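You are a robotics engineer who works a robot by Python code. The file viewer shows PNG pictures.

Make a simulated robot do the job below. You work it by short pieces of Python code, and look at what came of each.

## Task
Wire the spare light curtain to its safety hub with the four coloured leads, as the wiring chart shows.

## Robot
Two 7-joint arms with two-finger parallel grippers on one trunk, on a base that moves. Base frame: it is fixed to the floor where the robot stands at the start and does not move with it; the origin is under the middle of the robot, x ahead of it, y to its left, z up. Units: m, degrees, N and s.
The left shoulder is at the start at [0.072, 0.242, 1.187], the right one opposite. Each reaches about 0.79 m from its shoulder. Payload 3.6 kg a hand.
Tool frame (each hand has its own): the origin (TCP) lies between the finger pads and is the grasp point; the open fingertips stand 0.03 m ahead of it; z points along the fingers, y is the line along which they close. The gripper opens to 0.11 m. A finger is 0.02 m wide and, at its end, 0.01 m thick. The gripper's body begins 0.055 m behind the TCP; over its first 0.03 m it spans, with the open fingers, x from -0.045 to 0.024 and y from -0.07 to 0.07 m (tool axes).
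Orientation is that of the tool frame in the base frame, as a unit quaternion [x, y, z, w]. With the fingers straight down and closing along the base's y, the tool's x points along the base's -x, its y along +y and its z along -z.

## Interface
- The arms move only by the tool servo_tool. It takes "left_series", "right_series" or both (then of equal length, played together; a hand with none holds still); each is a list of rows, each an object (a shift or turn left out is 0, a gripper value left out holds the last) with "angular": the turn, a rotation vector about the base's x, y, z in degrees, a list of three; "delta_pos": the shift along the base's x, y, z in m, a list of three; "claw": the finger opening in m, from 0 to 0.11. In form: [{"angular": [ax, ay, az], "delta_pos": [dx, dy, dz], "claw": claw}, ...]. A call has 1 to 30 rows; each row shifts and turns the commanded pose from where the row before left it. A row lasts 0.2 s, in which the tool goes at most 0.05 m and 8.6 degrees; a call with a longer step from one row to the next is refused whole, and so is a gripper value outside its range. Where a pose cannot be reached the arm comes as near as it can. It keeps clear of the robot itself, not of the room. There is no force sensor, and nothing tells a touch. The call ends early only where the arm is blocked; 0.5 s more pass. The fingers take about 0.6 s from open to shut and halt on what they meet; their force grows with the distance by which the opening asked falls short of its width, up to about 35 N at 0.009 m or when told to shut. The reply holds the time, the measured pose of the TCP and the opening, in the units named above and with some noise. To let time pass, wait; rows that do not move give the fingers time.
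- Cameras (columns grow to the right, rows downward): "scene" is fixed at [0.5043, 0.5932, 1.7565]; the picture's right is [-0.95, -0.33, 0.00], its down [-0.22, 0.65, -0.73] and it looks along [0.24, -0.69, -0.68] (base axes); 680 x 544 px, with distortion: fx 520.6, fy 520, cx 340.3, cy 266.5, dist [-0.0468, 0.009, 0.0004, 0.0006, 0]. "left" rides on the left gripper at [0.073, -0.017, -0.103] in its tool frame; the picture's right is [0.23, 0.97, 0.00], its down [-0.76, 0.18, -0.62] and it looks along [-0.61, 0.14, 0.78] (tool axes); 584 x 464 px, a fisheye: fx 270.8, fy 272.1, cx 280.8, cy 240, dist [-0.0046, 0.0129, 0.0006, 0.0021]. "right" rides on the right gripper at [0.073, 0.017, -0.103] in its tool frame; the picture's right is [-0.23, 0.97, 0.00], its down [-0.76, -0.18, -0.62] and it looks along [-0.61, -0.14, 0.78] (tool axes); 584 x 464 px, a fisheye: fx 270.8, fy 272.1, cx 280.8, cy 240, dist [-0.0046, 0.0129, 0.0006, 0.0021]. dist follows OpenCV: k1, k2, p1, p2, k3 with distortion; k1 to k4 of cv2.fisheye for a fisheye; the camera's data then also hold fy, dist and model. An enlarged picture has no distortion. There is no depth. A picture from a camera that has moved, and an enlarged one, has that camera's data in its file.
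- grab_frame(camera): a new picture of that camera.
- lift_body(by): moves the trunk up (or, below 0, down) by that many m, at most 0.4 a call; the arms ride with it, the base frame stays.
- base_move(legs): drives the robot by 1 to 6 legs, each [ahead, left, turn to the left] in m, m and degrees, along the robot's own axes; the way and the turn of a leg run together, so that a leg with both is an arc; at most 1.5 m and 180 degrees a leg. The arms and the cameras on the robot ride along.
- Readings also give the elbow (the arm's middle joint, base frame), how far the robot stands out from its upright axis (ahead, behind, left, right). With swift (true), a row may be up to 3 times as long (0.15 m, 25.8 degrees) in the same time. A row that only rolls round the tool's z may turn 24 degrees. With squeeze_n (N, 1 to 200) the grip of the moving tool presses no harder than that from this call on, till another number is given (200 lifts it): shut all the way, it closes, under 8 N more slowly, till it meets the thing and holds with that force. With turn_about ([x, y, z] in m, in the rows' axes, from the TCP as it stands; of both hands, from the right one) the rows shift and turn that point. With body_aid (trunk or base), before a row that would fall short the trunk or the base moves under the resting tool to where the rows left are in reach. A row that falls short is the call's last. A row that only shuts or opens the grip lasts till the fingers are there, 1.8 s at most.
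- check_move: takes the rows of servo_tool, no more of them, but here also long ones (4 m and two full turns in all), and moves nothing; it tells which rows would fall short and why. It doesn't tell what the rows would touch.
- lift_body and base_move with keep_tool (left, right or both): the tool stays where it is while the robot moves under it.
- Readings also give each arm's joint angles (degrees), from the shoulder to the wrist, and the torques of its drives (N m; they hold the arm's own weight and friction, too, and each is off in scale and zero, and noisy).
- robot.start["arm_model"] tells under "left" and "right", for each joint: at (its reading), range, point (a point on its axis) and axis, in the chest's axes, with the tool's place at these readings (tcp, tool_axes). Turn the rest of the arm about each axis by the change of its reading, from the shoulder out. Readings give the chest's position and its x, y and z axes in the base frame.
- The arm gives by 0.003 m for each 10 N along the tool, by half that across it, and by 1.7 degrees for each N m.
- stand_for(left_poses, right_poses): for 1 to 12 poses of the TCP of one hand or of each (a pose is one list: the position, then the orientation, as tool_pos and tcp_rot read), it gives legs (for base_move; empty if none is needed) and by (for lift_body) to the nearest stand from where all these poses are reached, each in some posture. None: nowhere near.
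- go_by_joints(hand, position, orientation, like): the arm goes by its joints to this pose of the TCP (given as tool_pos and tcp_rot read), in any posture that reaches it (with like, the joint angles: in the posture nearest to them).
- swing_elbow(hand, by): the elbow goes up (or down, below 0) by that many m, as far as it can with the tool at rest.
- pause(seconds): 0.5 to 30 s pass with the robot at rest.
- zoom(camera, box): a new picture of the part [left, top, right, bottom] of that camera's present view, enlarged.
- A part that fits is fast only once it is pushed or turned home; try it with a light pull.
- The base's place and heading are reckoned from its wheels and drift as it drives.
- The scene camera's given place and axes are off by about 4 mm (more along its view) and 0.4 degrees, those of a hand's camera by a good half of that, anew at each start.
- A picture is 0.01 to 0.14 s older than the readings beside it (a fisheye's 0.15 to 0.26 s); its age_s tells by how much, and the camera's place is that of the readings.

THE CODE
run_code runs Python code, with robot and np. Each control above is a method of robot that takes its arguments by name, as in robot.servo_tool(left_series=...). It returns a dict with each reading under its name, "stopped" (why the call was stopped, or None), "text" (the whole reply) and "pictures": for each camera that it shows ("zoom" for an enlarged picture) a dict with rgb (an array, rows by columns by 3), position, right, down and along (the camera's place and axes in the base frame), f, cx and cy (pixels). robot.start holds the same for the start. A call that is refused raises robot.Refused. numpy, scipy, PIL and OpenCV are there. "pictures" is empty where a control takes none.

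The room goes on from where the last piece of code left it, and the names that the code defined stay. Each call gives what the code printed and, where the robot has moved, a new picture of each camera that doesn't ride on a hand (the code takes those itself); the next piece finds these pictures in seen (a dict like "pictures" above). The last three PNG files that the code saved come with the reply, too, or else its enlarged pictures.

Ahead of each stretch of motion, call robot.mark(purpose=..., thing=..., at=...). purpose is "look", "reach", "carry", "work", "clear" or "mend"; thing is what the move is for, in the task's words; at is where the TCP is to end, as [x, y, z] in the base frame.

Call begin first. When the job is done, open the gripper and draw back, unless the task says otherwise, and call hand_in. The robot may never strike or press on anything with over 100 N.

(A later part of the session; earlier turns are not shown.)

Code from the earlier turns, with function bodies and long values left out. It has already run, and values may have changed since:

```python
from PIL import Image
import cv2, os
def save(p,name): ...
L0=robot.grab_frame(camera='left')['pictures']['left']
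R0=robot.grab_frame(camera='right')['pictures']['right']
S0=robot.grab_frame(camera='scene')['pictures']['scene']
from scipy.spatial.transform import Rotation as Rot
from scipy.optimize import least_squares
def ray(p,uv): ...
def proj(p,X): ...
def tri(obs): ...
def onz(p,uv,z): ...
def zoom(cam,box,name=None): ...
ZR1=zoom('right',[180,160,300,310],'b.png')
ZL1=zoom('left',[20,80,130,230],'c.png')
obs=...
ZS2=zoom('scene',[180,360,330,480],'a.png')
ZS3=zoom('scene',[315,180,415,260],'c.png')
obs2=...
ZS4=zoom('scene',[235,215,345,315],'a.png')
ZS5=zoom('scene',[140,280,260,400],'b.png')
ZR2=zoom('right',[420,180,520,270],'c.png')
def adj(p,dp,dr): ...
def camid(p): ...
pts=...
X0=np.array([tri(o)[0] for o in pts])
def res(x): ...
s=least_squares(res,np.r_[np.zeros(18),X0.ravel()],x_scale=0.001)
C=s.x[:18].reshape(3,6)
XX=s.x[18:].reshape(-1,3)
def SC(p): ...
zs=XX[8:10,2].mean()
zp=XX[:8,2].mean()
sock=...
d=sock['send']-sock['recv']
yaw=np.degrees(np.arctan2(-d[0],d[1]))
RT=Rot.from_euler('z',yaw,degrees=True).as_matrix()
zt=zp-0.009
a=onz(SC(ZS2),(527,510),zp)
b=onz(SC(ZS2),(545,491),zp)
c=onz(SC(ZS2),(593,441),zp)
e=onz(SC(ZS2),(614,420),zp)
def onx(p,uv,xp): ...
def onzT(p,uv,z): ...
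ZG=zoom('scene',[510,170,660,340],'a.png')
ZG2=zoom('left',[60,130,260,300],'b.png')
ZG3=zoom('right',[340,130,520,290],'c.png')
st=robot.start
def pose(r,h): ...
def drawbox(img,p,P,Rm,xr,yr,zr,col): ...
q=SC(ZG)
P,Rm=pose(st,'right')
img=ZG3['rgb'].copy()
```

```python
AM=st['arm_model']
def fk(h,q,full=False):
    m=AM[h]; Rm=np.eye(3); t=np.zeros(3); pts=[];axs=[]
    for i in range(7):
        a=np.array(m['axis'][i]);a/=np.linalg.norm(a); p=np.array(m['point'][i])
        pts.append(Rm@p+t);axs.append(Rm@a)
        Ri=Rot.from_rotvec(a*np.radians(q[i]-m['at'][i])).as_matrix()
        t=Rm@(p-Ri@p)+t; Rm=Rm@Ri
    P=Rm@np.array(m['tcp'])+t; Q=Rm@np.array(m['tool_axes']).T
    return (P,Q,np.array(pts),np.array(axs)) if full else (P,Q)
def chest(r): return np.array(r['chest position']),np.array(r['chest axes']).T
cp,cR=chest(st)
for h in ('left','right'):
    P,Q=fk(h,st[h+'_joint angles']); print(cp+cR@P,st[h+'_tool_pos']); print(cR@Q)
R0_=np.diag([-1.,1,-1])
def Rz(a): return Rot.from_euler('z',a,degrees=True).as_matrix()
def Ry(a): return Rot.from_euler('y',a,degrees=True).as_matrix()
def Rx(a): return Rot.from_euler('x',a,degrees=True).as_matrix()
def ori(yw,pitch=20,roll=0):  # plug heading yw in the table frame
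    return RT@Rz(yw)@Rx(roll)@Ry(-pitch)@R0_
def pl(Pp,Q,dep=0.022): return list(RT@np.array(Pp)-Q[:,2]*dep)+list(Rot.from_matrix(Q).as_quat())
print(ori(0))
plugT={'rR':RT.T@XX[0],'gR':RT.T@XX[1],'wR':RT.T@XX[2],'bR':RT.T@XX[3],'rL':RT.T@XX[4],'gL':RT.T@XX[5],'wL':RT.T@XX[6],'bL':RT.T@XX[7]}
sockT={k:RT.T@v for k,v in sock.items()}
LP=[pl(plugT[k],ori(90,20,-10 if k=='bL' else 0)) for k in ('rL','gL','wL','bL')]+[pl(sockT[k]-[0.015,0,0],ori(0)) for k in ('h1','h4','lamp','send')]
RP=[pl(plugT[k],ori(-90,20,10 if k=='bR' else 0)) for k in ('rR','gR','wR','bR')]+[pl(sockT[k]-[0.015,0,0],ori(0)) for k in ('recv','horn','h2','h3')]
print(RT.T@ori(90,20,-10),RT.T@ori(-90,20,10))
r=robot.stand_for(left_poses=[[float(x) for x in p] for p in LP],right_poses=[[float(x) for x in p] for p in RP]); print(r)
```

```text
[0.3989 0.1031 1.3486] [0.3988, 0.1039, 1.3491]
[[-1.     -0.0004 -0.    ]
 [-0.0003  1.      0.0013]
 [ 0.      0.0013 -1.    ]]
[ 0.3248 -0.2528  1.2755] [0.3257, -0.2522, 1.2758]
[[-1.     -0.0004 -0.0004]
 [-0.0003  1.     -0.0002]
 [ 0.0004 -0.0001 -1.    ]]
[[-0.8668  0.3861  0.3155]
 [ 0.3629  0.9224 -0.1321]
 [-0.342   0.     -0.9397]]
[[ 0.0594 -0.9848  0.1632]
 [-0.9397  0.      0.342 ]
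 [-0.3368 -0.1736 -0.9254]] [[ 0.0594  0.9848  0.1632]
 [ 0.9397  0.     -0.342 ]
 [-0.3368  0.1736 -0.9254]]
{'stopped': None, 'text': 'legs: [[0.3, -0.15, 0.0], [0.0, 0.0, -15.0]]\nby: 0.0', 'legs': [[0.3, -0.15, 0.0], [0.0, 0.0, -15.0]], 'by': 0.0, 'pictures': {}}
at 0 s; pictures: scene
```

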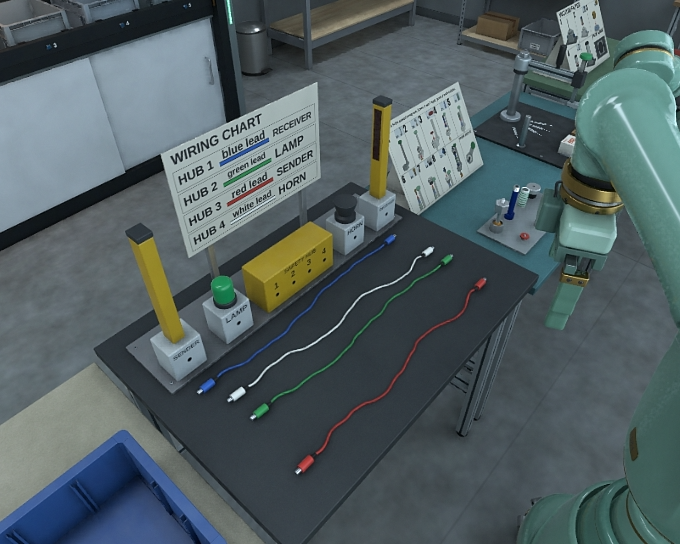

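```python
def ik(h,P,Q,q0,it=60,wn=0.0):
    rg=np.array(AM[h]['range']); q=np.array(q0,float); mid=rg.mean(1); half=(rg[:,1]-rg[:,0])/2
    for k in range(it):
        p,Rm,pts,axs=fk(h,q,True)
        e=np.r_[P-p,0.2*Rot.from_matrix(Q@Rm.T).as_rotvec()]
        J=np.vstack([np.cross(axs,p-pts).T,0.2*axs.T])
        Ji=J.T@np.linalg.inv(J@J.T+1e-4*np.eye(6))
        g=-((q-mid)/half)**7*wn
        dq=np.degrees(Ji@e)+(np.eye(7)-Ji@J)@g
        m=np.abs(dq).max()
        if m>15: dq*=15/m
        q=np.clip(q+dq,rg[:,0],rg[:,1])
        if np.linalg.norm(e)<2e-4 and (wn==0 or m<0.1): break
    p,Rm=fk(h,q); e=np.r_[P-p,0.2*Rot.from_matrix(Q@Rm.T).as_rotvec()]
    return q,np.linalg.norm(e)
def tochest(pz,bx,by,bh,cp0=np.array([0.0558,0.001,1.1898]),cR0=cR):
    B=Rz(bh); b=RT@np.array([bx,by,0])
    c=b+B@cp0; CR=B@cR0
    return CR.T@(np.array(pz[:3])-c),CR.T@Rot.from_quat(pz[3:]).as_matrix(),c,CR
rng=np.random.default_rng(0)
import time
t0=time.time()
for h,PS,names in (('left',LP,['rL','gL','wL','bL','h1','h4','lamp','send']),('right',RP,['rR','gR','wR','bR','recv','horn','h2','h3'])):
    rg=np.array(AM[h]['range'])
    for n,pz in zip(names,PS):
        P,Q,c,CR=tochest(pz,0.30,0.12,yaw)
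        sols=[]
        for k in range(10):
            q,e=ik(h,P,Q,rng.uniform(rg[:,0],rg[:,1])*0.7+0.3*rg.mean(1),50,20)
            if e<1e-3 and not any(np.sign(q[5])==np.sign(s_[5]) and np.abs(q-s_).max()<50 for s_ in sols): sols.append(q)
        for q in sols: print(h,n,np.round(q),'elbow',RT.T@(c+CR@fk(h,q,True)[2][3]))
        if not sols: print(h,n,'none')
print(time.time()-t0)
```

```text
left rL [ 18.  58. -41. 141. 151. 155. -97.] elbow [0.4264 0.6161 1.01  ]
left rL [  -2.  -21.   13.  141.   19. -147.  111.] elbow [0.3531 0.2553 0.8937]
left rL [  94.   62. -127.  141. -159.  106.  -37.] elbow [0.5387 0.6285 1.158 ]
left rL [ -61.  138.   21.  141.   79.  -76. -146.] elbow [0.6093 0.562  1.2473]
left rL [  56.   67.  -84.  141.   93. -126. -150.] elbow [0.4863 0.639  1.0895]
left gL [  23.  -20.   14.  112.   11. -144.  116.] elbow [0.4788 0.2619 0.9092]
left gL [  98.   47. -121.  112. -139.   97.  -49.] elbow [0.6062 0.5738 1.1725]
left gL [  65.   51.  -78.  112.  101. -128. -165.] elbow [0.5614 0.5862 1.0707]
left wL [  34.  -17.   16.   96.    8. -138.  116.] elbow [0.5319 0.2796 0.929 ]
left wL [  97.   42. -117.   96. -134.   95.  -59.] elbow [0.6249 0.5508 1.1672]
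left bL [  37.   -6.   11.   88.   15. -126.  119.] elbow [0.5516 0.3367 0.9296]
left bL [  51.   36.  -47.   88.   75. -125.  167.] elbow [0.5696 0.5307 1.0079]
left bL [  37.   10.   -7.   88.  120.  136. -140.] elbow [0.548  0.412  0.9306]
left h1 [  98.   18. -112.   84. -128.   72. -126.] elbow [0.6803 0.4326 1.1763]
left h1 [ 42. -16. -11.  84. 124. 125. 149.] elbow [0.5643 0.2721 0.9545]
left h1 [ 78.  20. -82.  84.  82. -96.  93.] elbow [0.6607 0.4428 1.0861]
left h4 [  74.  -11.  -71.   54.   71. -100.   91.] elbow [0.6532 0.2769 1.0712]
left h4 [  95.  -11. -112.   54. -121.   75. -129.] elbow [0.6745 0.2746 1.1594]
left h4 [  61.  -18.  -45.   54.  156.  109. -168.] elbow [0.6191 0.245  1.0299]
left lamp [  45.   15.  -25.   91.   64. -124.   69.] elbow [0.5781 0.4331 0.9591]
left lamp [  99.   36. -112.   91. -128.   68. -134.] elbow [0.6437 0.5238 1.1784]
left lamp [ 77.  38. -80.  91.  83. -90.  81.] elbow [0.6227 0.5311 1.0949]
left send [  47.   39.  -30.   89.   77. -107.   57.] elbow [0.5529 0.5463 1.0059]
left send [ 46.  -9.  28.  89. 119. 126. 108.] elbow [0.5859 0.3276 0.958 ]
left send [ 101.   52. -115.   89. -120.   60. -151.] elbow [0.5899 0.5909 1.1837]
left send [-61. 140.  32.  89. 103. -38.  57.] elbow [0.6162 0.5514 1.254 ]
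right rR [ -63.  140.   24.  140.   81.  -78. -145.] elbow [ 0.6177 -0.311   1.2425]
right rR [  -2.  -22.    9.  140.   17. -147.  113.] elbow [ 0.3504 -0.0084  0.8957]
right rR [  95.   58. -128.  140. -157.  105.  -34.] elbow [ 0.5571 -0.3741  1.1593]
right gR [ -61.  142.   28.  118. -124.   70.  -31.] elbow [ 0.6204 -0.3036  1.2543]
right gR [  20.  -20.   17.  119.   12. -143.  110.] elbow [ 0.4625 -0.023   0.9026]
right gR [  62.   58.  -77.  119.   98. -125. -166.] elbow [ 0.532  -0.3689  1.078 ]
right gR [  34.   47.  -41.  118.  151.  156. -113.] elbow [ 0.4916 -0.3364  0.9922]
right gR [  97.   55. -120.  118. -144.   99.  -50.] elbow [ 0.5758 -0.3604  1.1675]
right wR [  29.  -18.   17.  106.    9. -140.  112.] elbow [ 0.5051 -0.0324  0.9161]
right wR [  97.   48. -118.  106. -138.   96.  -56.] elbow [ 0.6027 -0.3351  1.1684]
right bR [  38.   -9.    7.   86.   14. -127.  124.] elbow [ 0.553  -0.0742  0.9335]
right bR [  97.   35. -118.   86. -136.   86.  -54.] elbow [ 0.6441 -0.2797  1.1659]
right bR [  38.    3.   -7.   86.  114.  136. -140.] elbow [ 0.5548 -0.1352  0.9309]
right recv [ 46.  -8.  27.  89. 120. 126. 108.] elbow [ 0.5852 -0.091   0.9566]
right recv [  43.   -1.   18.   89.   41. -129.   27.] elbow [ 0.5749 -0.1255  0.9459]
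right recv [ 79.  54. -84.  89.  88. -76.  61.] elbow [ 0.5715 -0.3562  1.1233]
right recv [ 100.   52. -115.   89. -119.   61. -152.] elbow [ 0.5883 -0.3501  1.1828]
right recv [-60. 140.  32.  89. 103. -38.  56.] elbow [ 0.6152 -0.3104  1.254 ]
right horn [ 101.   36. -115.   91. -126.   66. -133.] elbow [ 0.6445 -0.2804  1.1858]
right horn [  41.    5.  -12.   91.   54. -129.   59.] elbow [ 0.568  -0.1398  0.9411]
right h2 [  74.    1.  -75.   68.   76. -102.   94.] elbow [ 0.6636 -0.0971  1.0674]
right h3 [ 100.    8. -114.   77. -124.   71. -123.] elbow [ 0.6877 -0.1399  1.1817]
right h3 [  65.    7.  -61.   77.   71. -111.   91.] elbow [ 0.6438 -0.1327  1.0266]
6.655839920043945
at 0 s; pictures: none, as the robot has not moved
```

```python
ZU=zoom('scene',[380,270,680,544],'a.png')
ZU2=zoom('left',[50,0,380,230],'b.png')
ZU3=zoom('right',[150,0,520,220],'c.png')
```

```text
at 0 s; pictures: a.png, b.png, c.png
```

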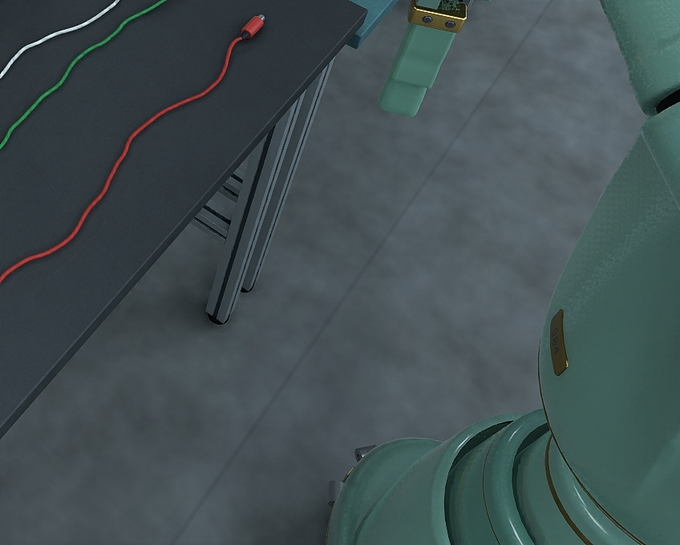

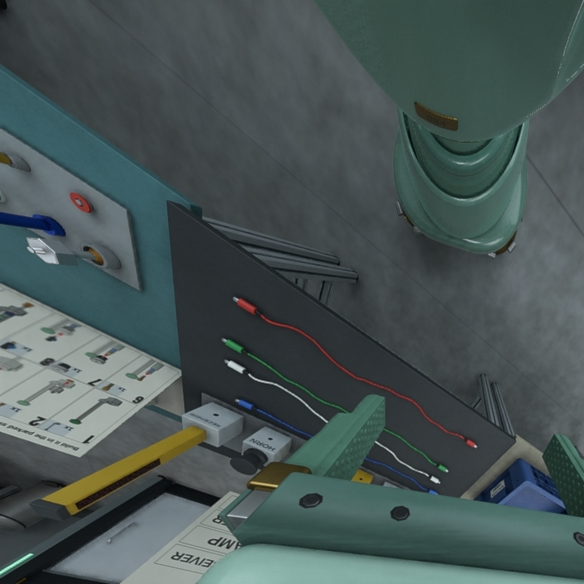

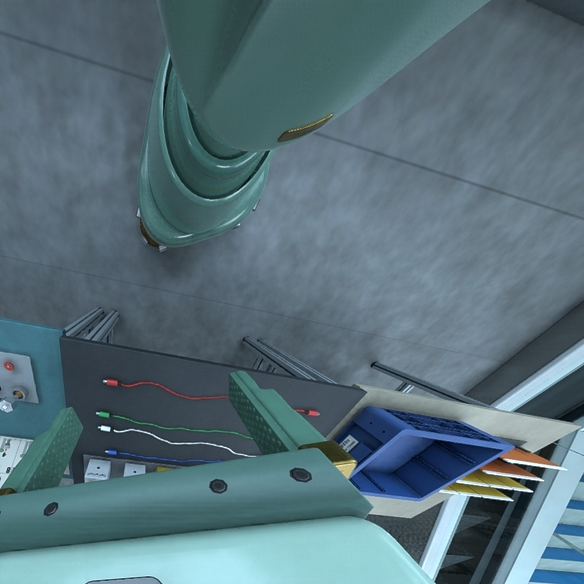

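```python
print('badge',tri([(SC(ZU),(559,342)),(ZU2,(437,116)),(ZU3,(306,127))]))
# draw rings around the robot's axis at table height
def ring(img,p,r,z,col,cx=-0.0025):
    pl_=[proj(p,[cx+r*np.cos(a),r*np.sin(a),z]) for a in np.linspace(-1.6,1.9,40)]
    cv2.polylines(img,[np.round(np.array(pl_)*16).astype(np.int32)],False,col,1,cv2.LINE_AA,4)
for p,n in ((SC(ZU),'a'),(ZU2,'b'),(ZU3,'c')):
    img=p['rgb'].copy()
    ring(img,p,0.12,0.82,(255,0,0));ring(img,p,0.15,0.82,(255,255,0));ring(img,p,0.18,0.82,(0,255,255));ring(img,p,0.27,0.05,(255,0,255))
    Image.fromarray(img).save(n+'.png')
print('leg R',RT.T@onz(SC(ZU),(219,318),0),'leg L',RT.T@onz(ZU3,(246,340),0))
```

```text
badge (array([0.1502, 0.0015, 0.9123]), [2.2, 3.8, 1.7])
leg R [ 0.5406 -0.2922 -0.    ] leg L [0.5531 0.5389 0.    ]
at 0 s; pictures: a.png, b.png, c.png
```

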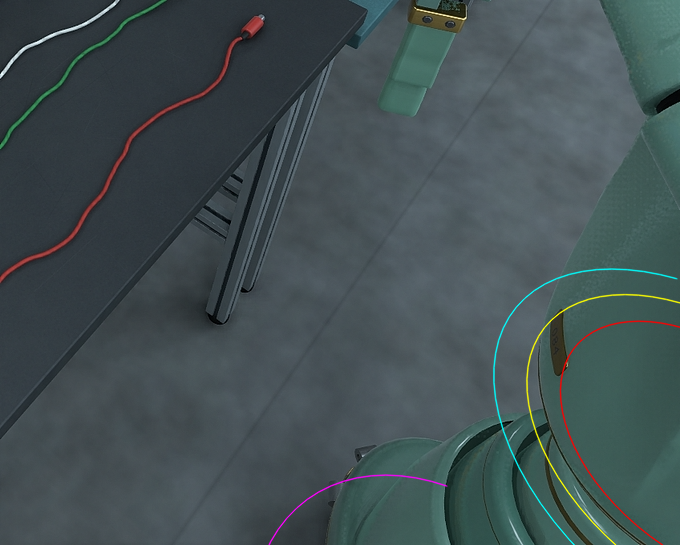

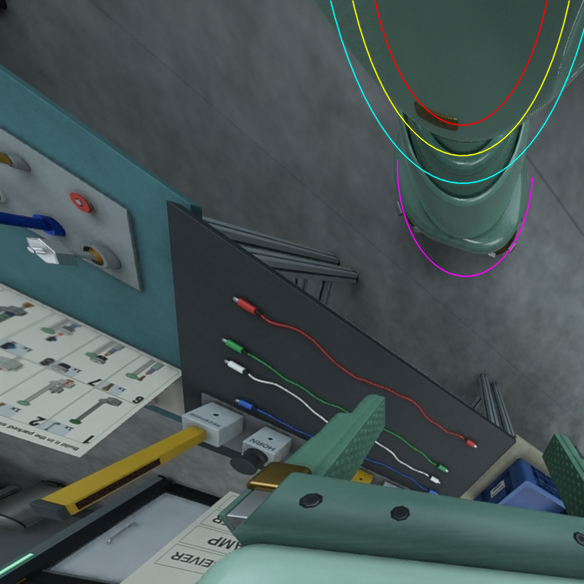

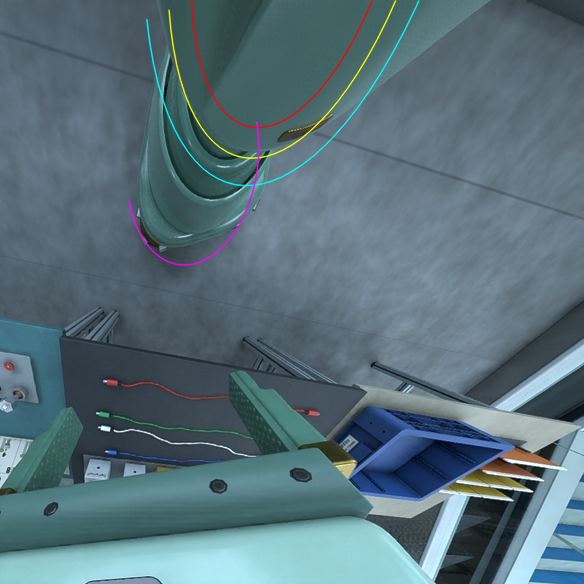

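```python
tgt=RT@np.array([0.28,0.12,0]); d=tgt[:2]-np.array([-0.0025,-0.001]); th=np.radians(yaw)
V=np.array([[np.sin(th)/th,-(1-np.cos(th))/th],[(1-np.cos(th))/th,np.sin(th)/th]])
leg=np.linalg.solve(V,d); print(leg)
robot.mark(purpose='reach',thing='blue lead (drive up to the table)',at=[float(x) for x in RT@np.array([0.68,0.224,1.349])])
r=robot.base_move(legs=[[float(leg[0]),float(leg[1]),float(yaw)]])
print(r['text']); last=r
print(RT.T@np.array(list(r['robot x, y, heading'][:2])+[0]))
for i in range(3):
    g=robot.grab_frame(camera='left'); print(g['text'],g['pictures']['left']['position'],g['pictures']['left']['along'])
L1=g['pictures']['left'];R1=robot.grab_frame(camera='right')['pictures']['right']
for n,p in (('a',L1),('b',R1)):
    Image.fromarray(p['rgb']).resize((1168,928),Image.LANCZOS).save(n+'.png')
```

```text
[0.3024 0.0644]
time_s: 4.1
left_tool_pos: [0.7191, -0.0573, 1.3489]
left_tcp_rot: [0.196, 0.981, 0.001, 0.0]
left_gripper_width: 0.1102
left_joint angles: [151.9, 21.2, -100.1, 79.2, -95.8, 139.5, -171.9]
left_joint torques: [11.34, -0.2, 5.3, -3.84, 0.05, -0.03, -0.11]
left_elbow: [0.6725, 0.2042, 1.4274]
right_tool_pos: [0.5129, -0.3566, 1.2756]
right_tcp_rot: [0.197, 0.98, 0.0, -0.001]
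right_gripper_width: 0.1102
right_joint angles: [147.3, 55.6, -91.6, 114.0, -106.0, 147.0, -172.4]
right_joint torques: [7.36, -4.03, 4.02, -3.16, 0.0, -0.02, 0.02]
right_elbow: [0.3117, -0.5201, 1.3376]
trunk travel left (down, up): [-0.303, 0.46]
robot x, y, heading: [0.3105, 0.0022, -22.4]
stands out: [0.452, 0.315, 0.397, 0.548]
chest position: [0.3591, -0.0185, 1.1901]
chest axes: [[0.9131, -0.381, -0.1451], [0.3852, 0.9229, 0.0005], [0.1337, -0.0564, 0.9894]]
[0.2856 0.1219 0.    ]
taken [ 0.6435 -0.0452  1.4508] [ 0.6152 -0.101  -0.7818]
taken [ 0.6435 -0.0452  1.4508] [ 0.6152 -0.101  -0.7818]
taken [ 0.6435 -0.0452  1.4508] [ 0.6152 -0.101  -0.7818]
at 4 s; pictures: scene, a.png, b.png
```

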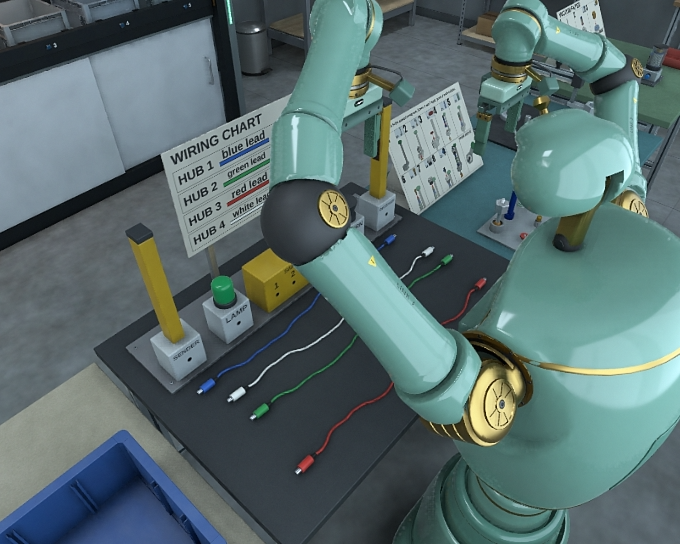

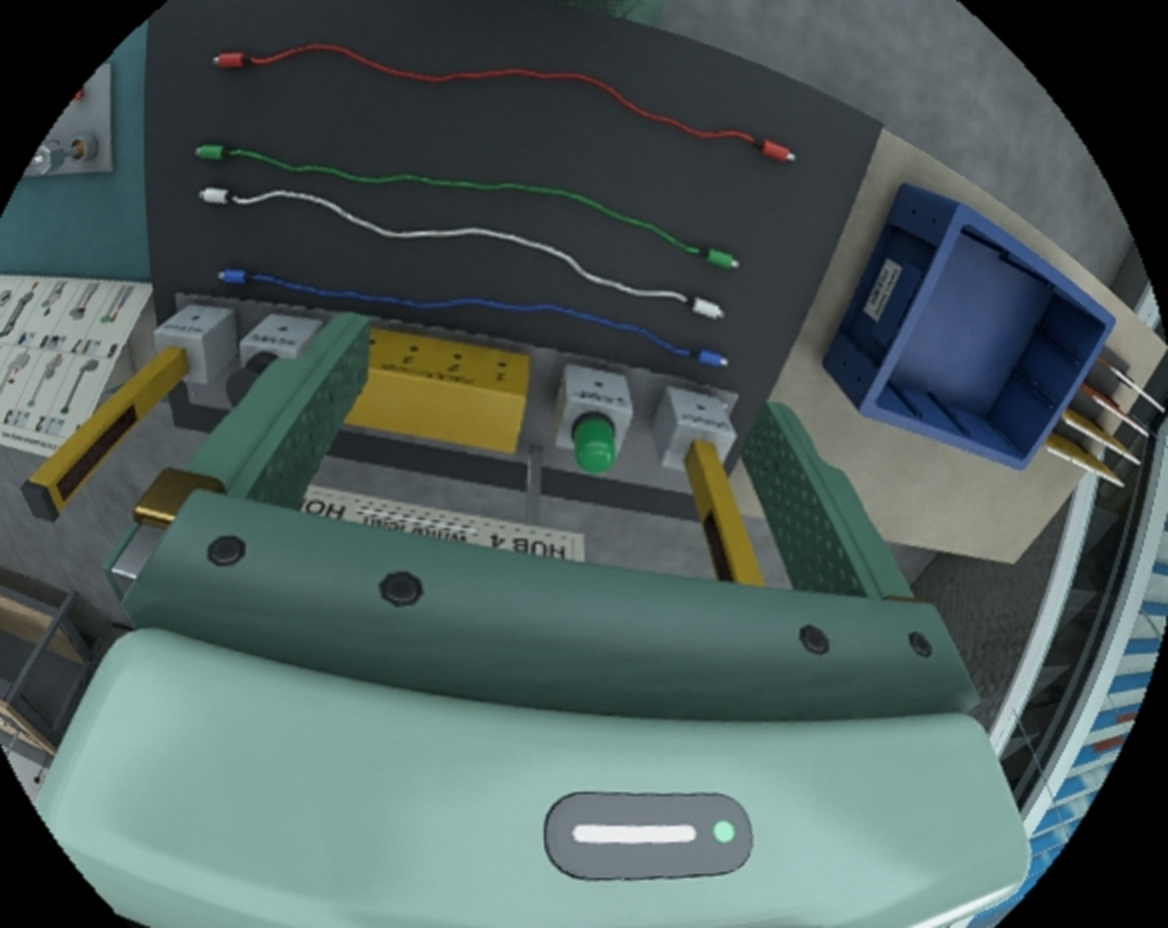

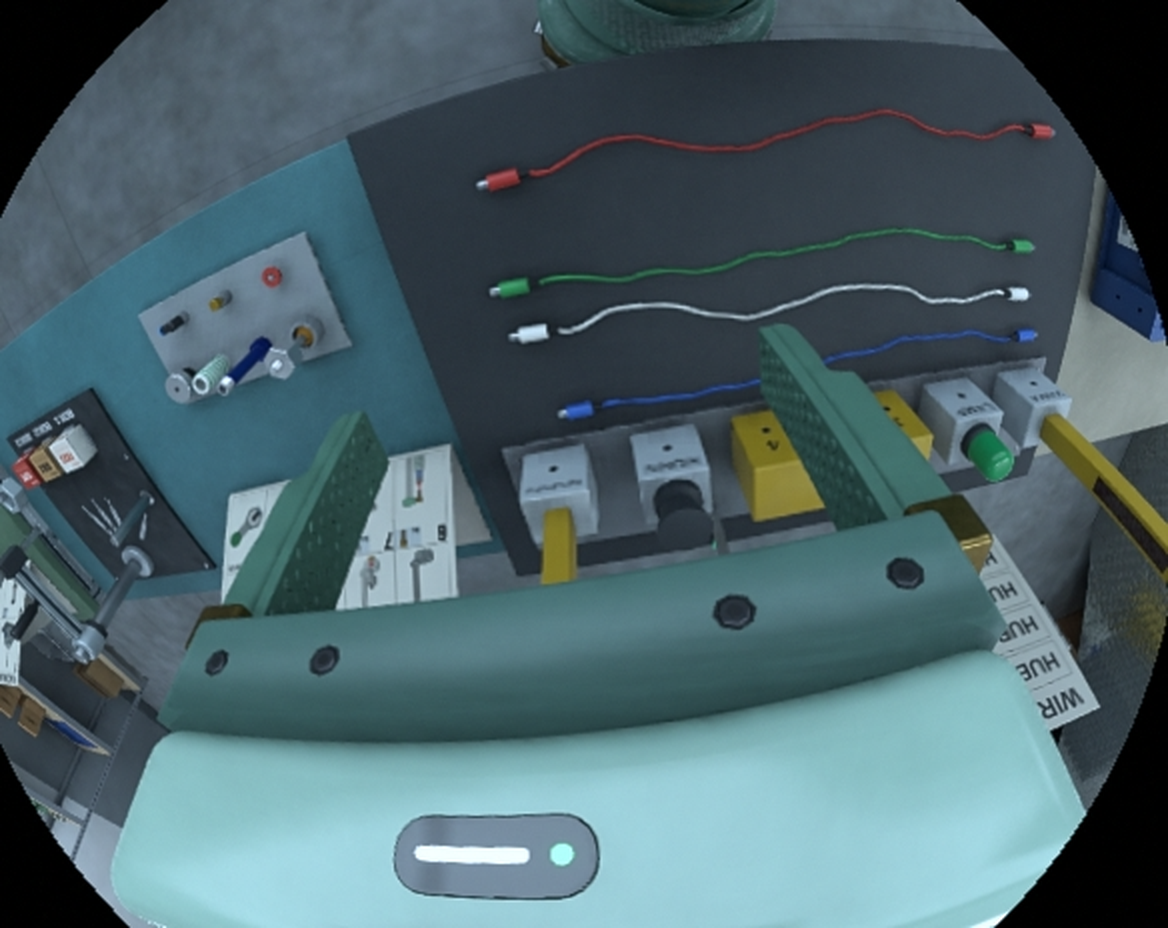

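```python
def B(x): return RT@np.array(x,float)
def T(x): return RT.T@np.array(x,float)
def frame(cam): return robot.grab_frame(camera=cam)['pictures'][cam]
def zoomat(cam,full,XT,half=48,name=None):
    u,v=proj(full,B(XT)); H,W=full['rgb'].shape[:2]
    u=np.clip(u,half,W-half); v=np.clip(v,half,H-half)
    return zoom(cam,[u-half,v-half,u+half,v+half],name)
def projN(p,X):
    d=np.asarray(X,float)-p['position']; c=np.stack([d@p['right'],d@p['down'],d@p['along']],-1)
    assert p.get('model') is None
    return np.stack([p['cx']+p['f']*c[...,0]/c[...,2],p['cy']+p.get('fy',p['f'])*c[...,1]/c[...,2]],-1)
def rectify(p,XT,e1,e2,half,res):
    n=int(2*half/res); g=(np.arange(n)-(n-1)/2)*res
    G=np.array(XT)[None,None]+g[None,:,None]*np.array(e1)+g[:,None,None]*np.array(e2)
    uv=projN(p,G@RT.T).astype(np.float32)
    return cv2.remap(p['rgb'],uv[...,0],uv[...,1],cv2.INTER_CUBIC),g
def findsock(p,XT,half=0.025):
    im,g=rectify(p,XT,(0,-1,0),(0,0,-1),half,0.0002)
    gr=cv2.GaussianBlur(im.astype(np.float32).max(2),(0,0),1)
    bg=np.percentile(gr,60); lo=np.percentile(gr,1)
    m=(gr<(bg+lo)/2).astype(np.uint8)
    m=cv2.morphologyEx(m,cv2.MORPH_OPEN,cv2.getStructuringElement(cv2.MORPH_ELLIPSE,(21,21)))
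    n,lab,stt,cen=cv2.connectedComponentsWithStats(m)
    best=None
    for i in range(1,n):
        dia=2*np.sqrt(stt[i,4]/np.pi)*0.2
        if 7<dia<16:
            dd=np.hypot(*(cen[i]-(len(g)-1)/2))
            if best is None or dd<best[0]: best=(dd,cen[i],dia)
    if best is None: return None,None,im
    c=(best[1]-(len(g)-1)/2)*0.0002
    X=np.array(XT)+np.array([0,-c[0],-c[1]])
    cv2.drawMarker(im,tuple(int(round(a)) for a in best[1]),(255,0,0),cv2.MARKER_CROSS,10)
    return projN(p,B(X)),best[2],im
def mosaic(ims,name,cols=4,size=None):
    if size: ims=[cv2.resize(i,(size,size),interpolation=cv2.INTER_AREA) for i in ims]
    h=max(i.shape[0] for i in ims);w=max(i.shape[1] for i in ims)
    rows=(len(ims)+cols-1)//cols; M=np.zeros((rows*h,cols*w,3),np.uint8)
    for k,i in enumerate(ims): M[(k//cols)*h:(k//cols)*h+i.shape[0],(k%cols)*w:(k%cols)*w+i.shape[1]]=i
    Image.fromarray(M).save(name)
SO=[];ims=[]
for cam,full in (('left',L1),('right',R1)):
    for k,X in sockT.items():
        z=zoomat(cam,full,X); uv,dia,im=findsock(z,X); ims.append(im)
        print(cam,k,uv,dia, None if uv is None else onx(z,uv,X[0])-X)
        SO.append((cam,k,z,uv))
mosaic(ims,'a.png')
PZ={};ims=[]
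for cam,full in (('left',L1),('right',R1)):
    for k,X in plugT.items():
        z=zoomat(cam,full,X); PZ[cam,k]=z; ims.append(rectify(z,X,(0,-1,0),(-1,0,0),0.035,0.00025)[0])
mosaic(ims,'b.png')
```

```text
left recv [363.856  339.4857] 9.392019785927417 [0.     0.0057 0.0013]
left horn [349.2943 332.4553] 9.595868062621902 [0.     0.0045 0.0008]
left h4 [339.7359 329.1253] 7.85987167265154 [0.     0.0052 0.001 ]
left h3 [327.1915 322.4996] 9.659347485114756 [0.     0.0039 0.0002]
left h2 [325.6097 318.0877] 9.711930059158213 [-0.      0.0039 -0.0001]
left h1 [311.5043 314.0907] 9.711930059158213 [-0.      0.0037 -0.0006]
left lamp [293.0556 308.0983] 9.83698151873187 [ 0.      0.0038 -0.0022]
left send [276.5431 307.0511] 9.79547508246751 [-0.      0.0045 -0.0027]
right recv [311.2214 297.1234] 9.798074385971525 [0.     0.0069 0.0063]
right horn [293.1551 304.6932] 9.904058487630056 [-0.      0.0045  0.0066]
right h4 [273.7661 311.6635] 9.67778388427426 [0.     0.0025 0.0079]
right h3 None None None
right h2 [220.0863 307.0443] 13.718046679897874 [-0.     -0.0104 -0.0113]
right h1 [256.1799 322.0311] 9.139174696581014 [0.     0.0016 0.0077]
right lamp [239.8663 329.9741] 9.566632556734032 [0.     0.0006 0.0073]
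right send [226.1191 333.5506] 9.693558603601415 [ 0.     -0.0002  0.0076]
at 4 s; pictures: a.png, b.png
```

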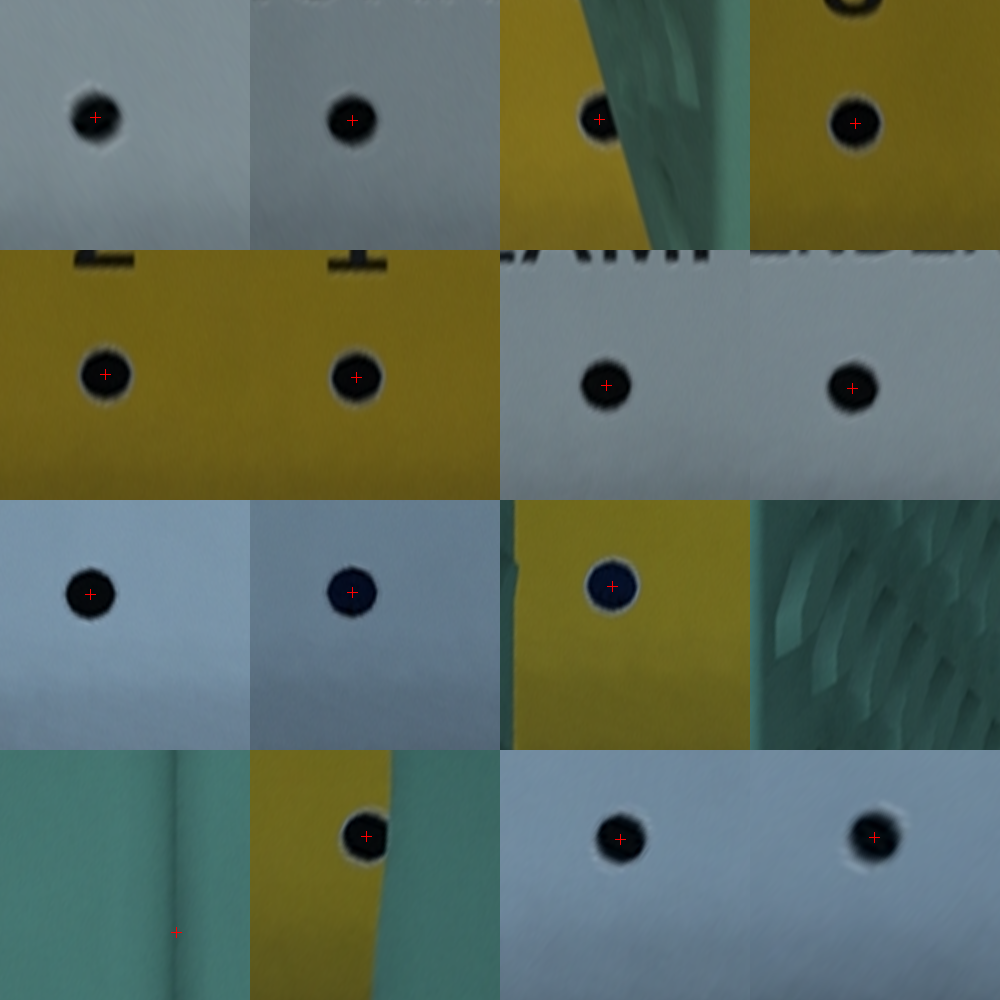

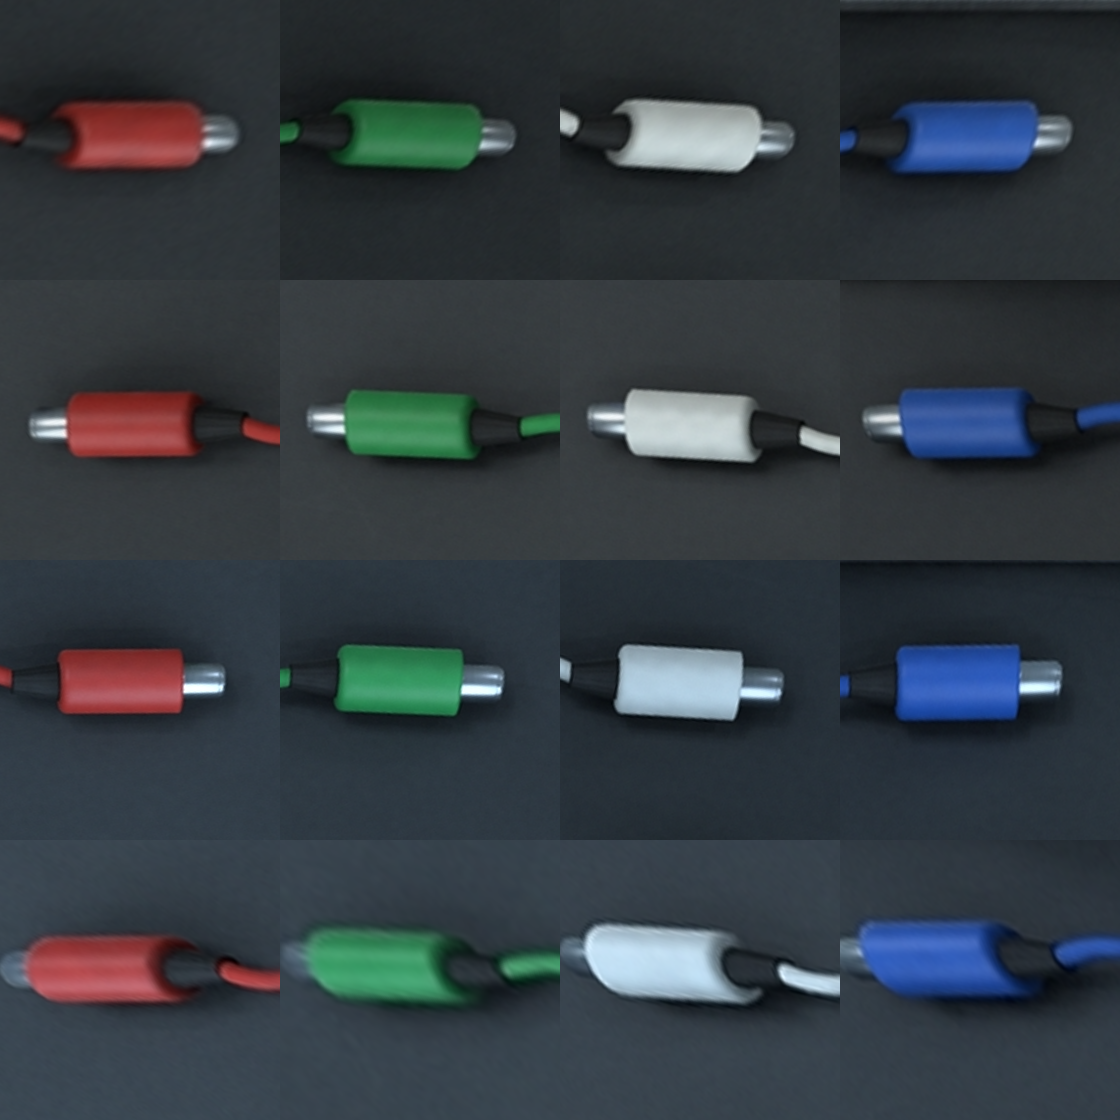

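```python
def relmount(p,r,h):
    P,Q=pose(r,h); return Q.T@(p['position']-P),Q.T@np.array([p['right'],p['down'],p['along']]).T
for p,rr,h in ((L0,st,'left'),(L1,last,'left'),(R0,st,'right'),(R1,last,'right')):
    a,b=relmount(p,rr,h); print(h,a,np.degrees(Rot.from_matrix(b).as_rotvec()))
FZ={};ims=[]
for h,full in (('left',L1),('right',R1)):
    P,Q=pose(last,h)
    for s_ in (-1,1):
        z=zoomat(h,full,T(P+Q@np.array([0,s_*0.057,0.024])),30); FZ[h,s_]=z
        im=np.clip(z['rgb'].astype(float)*1.6,0,255).astype(np.uint8)
        for x in (-0.01,0.01):
            uv=projN(z,P+Q@np.array([x,s_*0.0551,0.03])); print(h,s_,x,uv); cv2.drawMarker(im,tuple(int(round(a)) for a in uv),(255,0,0),cv2.MARKER_CROSS,8)
        ims.append(im)
mosaic(ims,'a.png',2)
```

```text
left [ 0.0747 -0.0188 -0.1028] [-32.6007 -25.678   73.7099]
left [ 0.0745 -0.0177 -0.1019] [-32.4936 -25.8289  73.6793]
right [ 0.0737  0.0158 -0.1029] [-27.4219 -34.5352  98.7011]
right [ 0.0728  0.0163 -0.1027] [-27.5177 -34.4315  98.7642]
left -1 -0.01 [371.4384 398.0132]
left -1 0.01 [372.0567 132.0079]
left 1 -0.01 [168.7906 349.5872]
left 1 0.01 [288.389  127.0858]
right -1 -0.01 [409.1493 358.3708]
right -1 0.01 [289.9468 132.662 ]
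right 1 -0.01 [210.4311 404.6295]
right 1 0.01 [211.4775 138.3042]
at 4 s; pictures: a.png
```

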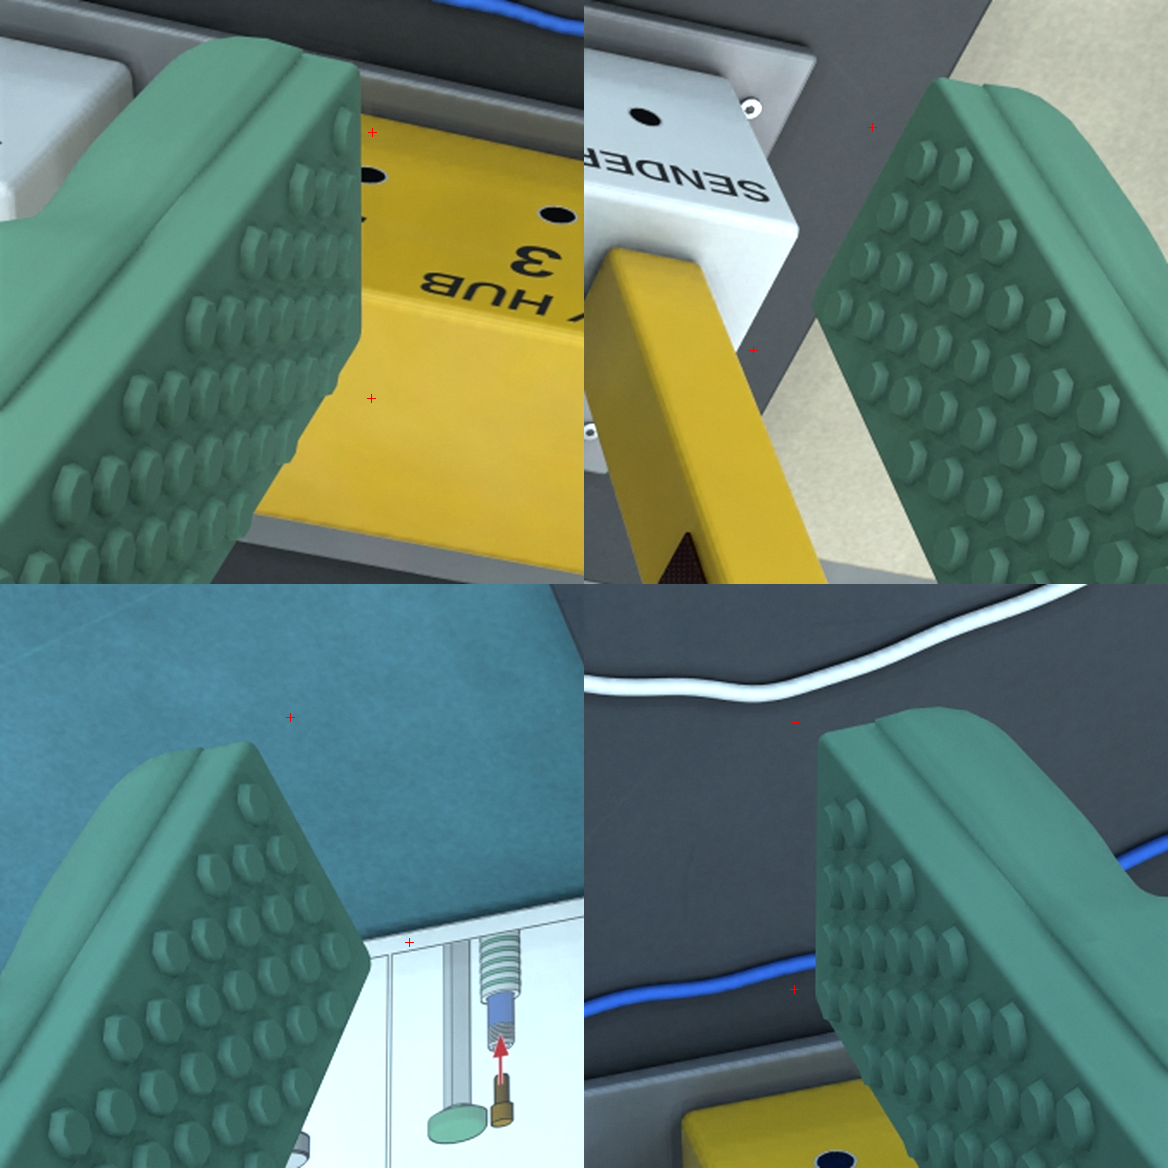

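```python
MR0={'left':Rot.from_rotvec(np.radians([-32.55,-25.75,73.695])).as_matrix(),'right':Rot.from_rotvec(np.radians([-27.47,-34.48,98.73])).as_matrix()}
MP0={'left':np.array([0.0746,-0.0183,-0.1023]),'right':np.array([0.0733,0.016,-0.1028])}
corn={('left',-1,1):(360,64),('left',-1,-1):(361,338),('left',1,1):(354,77),('left',1,-1):(227,303),
('right',-1,1):(250,157),('right',-1,-1):(372,379),('right',1,1):(235,151),('right',1,-1):(232,419)}
def cres(x):
    r=[]
    for (h,s_,sx),uv in corn.items():
        o=0 if h=='left' else 6; z=FZ[h,s_]
        Rm=Rot.from_rotvec(x[o+3:o+6]).as_matrix()@MR0[h]
        c=Rm.T@(np.array([sx*(0.01+x[13]),s_*(0.056+x[12]),0.03])-(MP0[h]+x[o:o+3]))
        r+=[(z['cx']+z['f']*c[0]/c[2]-uv[0])/2,(z['cy']+z['f']*c[1]/c[2]-uv[1])/2]
    r+=list(x[0:3]/0.002)+list(x[6:9]/0.002)+list(x[3:6]/np.radians(0.2))+list(x[9:12]/np.radians(0.2))+[x[12]/0.0005,x[13]/0.0003]
    return np.array(r)
s=least_squares(cres,np.zeros(14),x_scale=0.001); x=s.x
print(x[:3]*1000,np.degrees(x[3:6]),x[6:9]*1000,np.degrees(x[9:12]),x[12:]*1000,np.round(s.fun[:16],1))
MP={'left':MP0['left']+x[:3],'right':MP0['right']+x[6:9]}
MR={'left':Rot.from_rotvec(x[3:6]).as_matrix()@MR0['left'],'right':Rot.from_rotvec(x[9:12]).as_matrix()@MR0['right']}
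print(MP)
def toolest(h,r,p=None):
    # mean of the noisy estimates of the tool pose
    P,Q=pose(r,h); Ps=[P];Qs=[Q]
    if p is not None:
        Q2=np.array([p['right'],p['down'],p['along']]).T@MR0[h].T; Q2=Rot.from_matrix(Q2).as_matrix()
        Ps.append(p['position']-Q2@MP0[h]);Qs.append(Q2)
    return np.mean(Ps,0),Rot.from_matrix(np.array(Qs)).mean().as_matrix()
def HC(p,h,PQ):
    P,Q=PQ; q=dict(p); q['position']=P+Q@MP[h]; A=Q@MR[h]
    q['right'],q['down'],q['along']=A[:,0],A[:,1],A[:,2]; return q
TP={'left':toolest('left',last,L1),'right':toolest('right',last,R1)}
good={'left':['recv','horn','h3','h2','h1','lamp','send'],'right':['recv','horn','h4','lamp','send']}
for k in ('recv','horn','lamp','send'):
    X,e=tri([(HC(z,c,TP[c]),uv) for c,kk,z,uv in SO if kk==k]); print(k,T(X),e)

from scipy.ndimage import map_coordinates, gaussian_filter
DIM=dict(rb=0.008,Lb=0.030,rp=0.0045,Lp=0.011)
def basis(a):
    a=a/np.linalg.norm(a); u=np.cross([0,0,1.],a);u/=np.linalg.norm(u); return a,u,np.cross(a,u)
def outline(p,Cc,a,dim=None,parts='sfrpt'):
    """points on the plug's outline as seen from p (base frame); Cc body centre, a axis toward the pin. returns pts, outward 3D normals, tags"""
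    D=dim or DIM; a,u,w=basis(a); o=p['position']; pts=[];nr=[];tg=[]
    v=o-Cc; vp=v-(v@a)*a; dist=np.linalg.norm(vp); e1=vp/dist; e2=np.cross(a,e1); ax=v@a
    def side(r,s0,s1,n,tag):
        c=r/dist; sn=np.sqrt(1-c*c)
        for sg in (-1,1):
            nn=c*e1+sg*sn*e2
            for s_ in np.linspace(s0,s1,n): pts.append(Cc+a*s_+r*nn);nr.append(nn);tg.append(tag+('+' if sg>0 else '-'))
    def arc(r,s_,sgn,tag,angs,near=None):
        far=(ax-s_)*sgn>0  # cap is visible: the far half is outline
        for an in np.radians(angs):
            nn=np.cos(an)*e1*(-1 if far else 1)+np.sin(an)*e2
            pts.append(Cc+a*s_+r*nn); nr.append(('t',np.cross(a,nn),sgn*a)); tg.append(tag)
    Lb=D['Lb']/2
    if 's' in parts: side(D['rb'],-Lb+0.003,Lb-0.003,12,'s')
    if 'p' in parts: side(D['rp'],Lb+0.005,Lb+D['Lp']-0.002,5,'p')
    if 'f' in parts: arc(D['rb']-0.0002,Lb-0.0002,1,'f',np.linspace(-65,65,13))
    if 'r' in parts: arc(D['rb']-0.0006,-Lb+0.0006,-1,'r',[-70,-62,-55,55,62,70])
    if 't' in parts: arc(D['rp']-0.0005,Lb+D['Lp']-0.0003,1,'t',np.linspace(-55,55,9))
    uv=projN(p,np.array(pts)); N=[]
    for X,n_,q in zip(pts,nr,uv):
        if isinstance(n_,tuple): tdir,out=n_[1],n_[2]
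        else: tdir,out=a,n_
        t2=projN(p,X+tdir*1e-4)-q; n2=np.array([-t2[1],t2[0]])/np.linalg.norm(t2)
        if n2@(projN(p,X+out*1e-4)-q)<0: n2=-n2
        N.append(n2)
    return uv,np.array(N),tg
def edges(p,uv,N,rng_):
    if '_g' not in p: p['_g']=gaussian_filter(p['rgb'].astype(np.float32),(0.8,0.8,0))
    g=p['_g']; s_=np.arange(-rng_,rng_+0.01,0.25); Pn=uv[:,None]+s_[None,:,None]*N[:,None]
    prof=np.stack([map_coordinates(g[...,c],[Pn[...,1],Pn[...,0]],order=1,mode='nearest') for c in range(3)],-1)
    gr=np.linalg.norm(np.gradient(prof,axis=1),axis=2)*4
    gw=gr*np.exp(-0.5*(s_/(0.9*rng_))**2)
    i=gw.argmax(1); out=[]
    for k,ii in enumerate(i):
        lo,hi=max(ii-6,0),min(ii+7,len(s_)); ww=np.maximum(gr[k,lo:hi]-0.5*gr[k,ii],0)+1e-9
        out.append((ww*s_[lo:hi]).sum()/ww.sum())
    out=np.array(out); return uv+out[:,None]*N,gr[np.arange(len(i)),i]
def axv(yw,pt): return RT@np.array([np.cos(yw)*np.cos(pt),np.sin(yw)*np.cos(pt),np.sin(pt)])
def fitplug(views,x0,prior,rngs=(0.003,0.0015,0.0008,0.0006),freedim=(),keep=None,parts='sfrpt'):
    """x=[centre (table frame), heading, pitch]; prior = sigmas"""
    x0=np.array(x0,float); x=np.r_[x0,[DIM[k] for k in freedim]]
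    def dm(x): return {**DIM,**dict(zip(freedim,x[5:]))}
    for rg_ in rngs:
        E=[]
        for j,p in enumerate(views):
            sc=p['f']/((B(x[:3])-p['position'])@p['along'])
            uv,N,tg=outline(p,B(x[:3]),axv(*x[3:5]),dm(x),parts); e,g=edges(p,uv,N,max(rg_*sc,2.5))
            ok=g>2.0
            if keep and keep[j]: ok&=np.array([keep[j](t,q) for t,q in zip(tg,e)])
            E.append((e,N,ok))
        def f(x):
            r=[]
            for p,(e,N,ok) in zip(views,E):
                uv,_,_=outline(p,B(x[:3]),axv(*x[3:5]),dm(x),parts); r+=list((((uv-e)*N).sum(1))[ok]/1.0)
            r=np.array(r); r=np.sign(r)*np.sqrt(2*np.log1p(r*r/2)) if rg_<0.002 else np.sign(r)*np.sqrt(2*(np.sqrt(1+r*r)-1))
            return np.r_[r,(x[:5]-x0)/np.array(prior)]
        s=least_squares(f,x,x_scale=[1e-3]*3+[0.02]*2+[1e-3]*len(freedim),diff_step=None,max_nfev=15); x=s.x
    return x,E,s
def showfit(p,x,E=None,size=400,half=0.032,gain=1.5,dim=None):
    c=projN(p,B(x[:3])+axv(*x[3:5])*0.005); sc=p['f']/((B(x[:3])-p['position'])@p['along']); k=size/(2*half*sc)
    M=np.array([[k,0,size/2-k*c[0]],[0,k,size/2-k*c[1]]])
    im=np.clip(cv2.warpAffine(p['rgb'],M,(size,size),flags=cv2.INTER_CUBIC).astype(float)*gain,0,255).astype(np.uint8)
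    uv,_,_=outline(p,B(x[:3]),axv(*x[3:5]),dim)
    for q in uv: cv2.circle(im,tuple(np.round((M@np.r_[q,1])*16).astype(int)),20,(255,255,0),-1,cv2.LINE_AA,4)
    return im
ims=[];t0=time.time()
PF={}
for k,X in plugT.items():
    hd=np.radians(90 if k[1]=='L' else -90); xs=[]
    for cam in ('left','right'):
        p=HC(PZ[cam,k],cam,TP[cam])
        # colour centroid for the start
        im,g=rectify(p,X,(1,0,0),(0,1,0),0.03,0.0005); f_=im.astype(float)
        m={'r':f_[...,0]-f_[...,1]>35,'g':f_[...,1]-f_[...,0]>30,'b':f_[...,2]-f_[...,0]>50,'w':f_.min(2)>110}[k[0]]
        m=cv2.morphologyEx(m.astype(np.uint8),cv2.MORPH_OPEN,cv2.getStructuringElement(cv2.MORPH_ELLIPSE,(23,23)))
        ii,jj=np.nonzero(m); X1=X+np.array([g[jj].mean(),g[ii].mean(),0])
        x,E,s=fitplug([p],[*X1,hd,0],[0.01,0.01,0.0002,0.2,0.002],parts='sfr'); xs.append((p,projN(p,B(x[:3])),x)); ims.append(showfit(p,x,size=280))
    Xt,e=tri([(p,uv) for p,uv,_ in xs]); PF[k]=xs
    print(k,T(Xt),e,[np.degrees(x[3]).round(1) for _,_,x in xs])
print(time.time()-t0); mosaic(ims,'a.png')
```

```text
[-4.4788 -0.5126  0.4859] [-0.0358 -0.1371  0.0945] [-0.3437  1.1655  2.1653] [ 0.0077  0.0167 -0.0398] [ 0.7635 -0.0839] [ 0.1 -0.2  0.1  0.1 -0.6 -0.2  0.4  0.5  0.1 -0.4 -0.   0.5  0.   0.4
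 -0.1 -0.5]
{'left': array([ 0.0701, -0.0188, -0.1018]), 'right': array([ 0.073 ,  0.0172, -0.1006])}
recv [ 0.9103 -0.209   0.8745] [1.4, 1.4]
horn [ 0.9103 -0.0747  0.8743] [1.3, 1.3]
lamp [0.9088 0.3227 0.8764] [1.3, 1.3]
send [0.9082 0.4562 0.8773] [1.3, 1.3]
rR [ 0.5883 -0.1823  0.8339] [1.2, 1.2] [np.float64(-89.5), np.float64(-89.6)]
gR [ 0.7015 -0.2013  0.8336] [1.2, 1.2] [np.float64(-92.3), np.float64(-92.2)]
wR [ 0.7572 -0.1951  0.8332] [1.4, 1.4] [np.float64(-93.6), np.float64(-93.3)]
bR [ 0.8639 -0.167   0.833 ] [1.5, 1.5] [np.float64(-89.3), np.float64(-89.0)]
rL [0.5834 0.4434 0.8361] [1.8, 1.8] [np.float64(90.4), np.float64(89.7)]
gL [0.7285 0.4241 0.8352] [1.6, 1.6] [np.float64(87.4), np.float64(87.3)]
wL [0.7935 0.4295 0.8359] [1.5, 1.5] [np.float64(86.4), np.float64(85.3)]
bL [0.8565 0.4587 0.8359] [1.5, 1.5] [np.float64(90.5), np.float64(89.9)]
15.061678171157837
at 4 s; pictures: a.png
```

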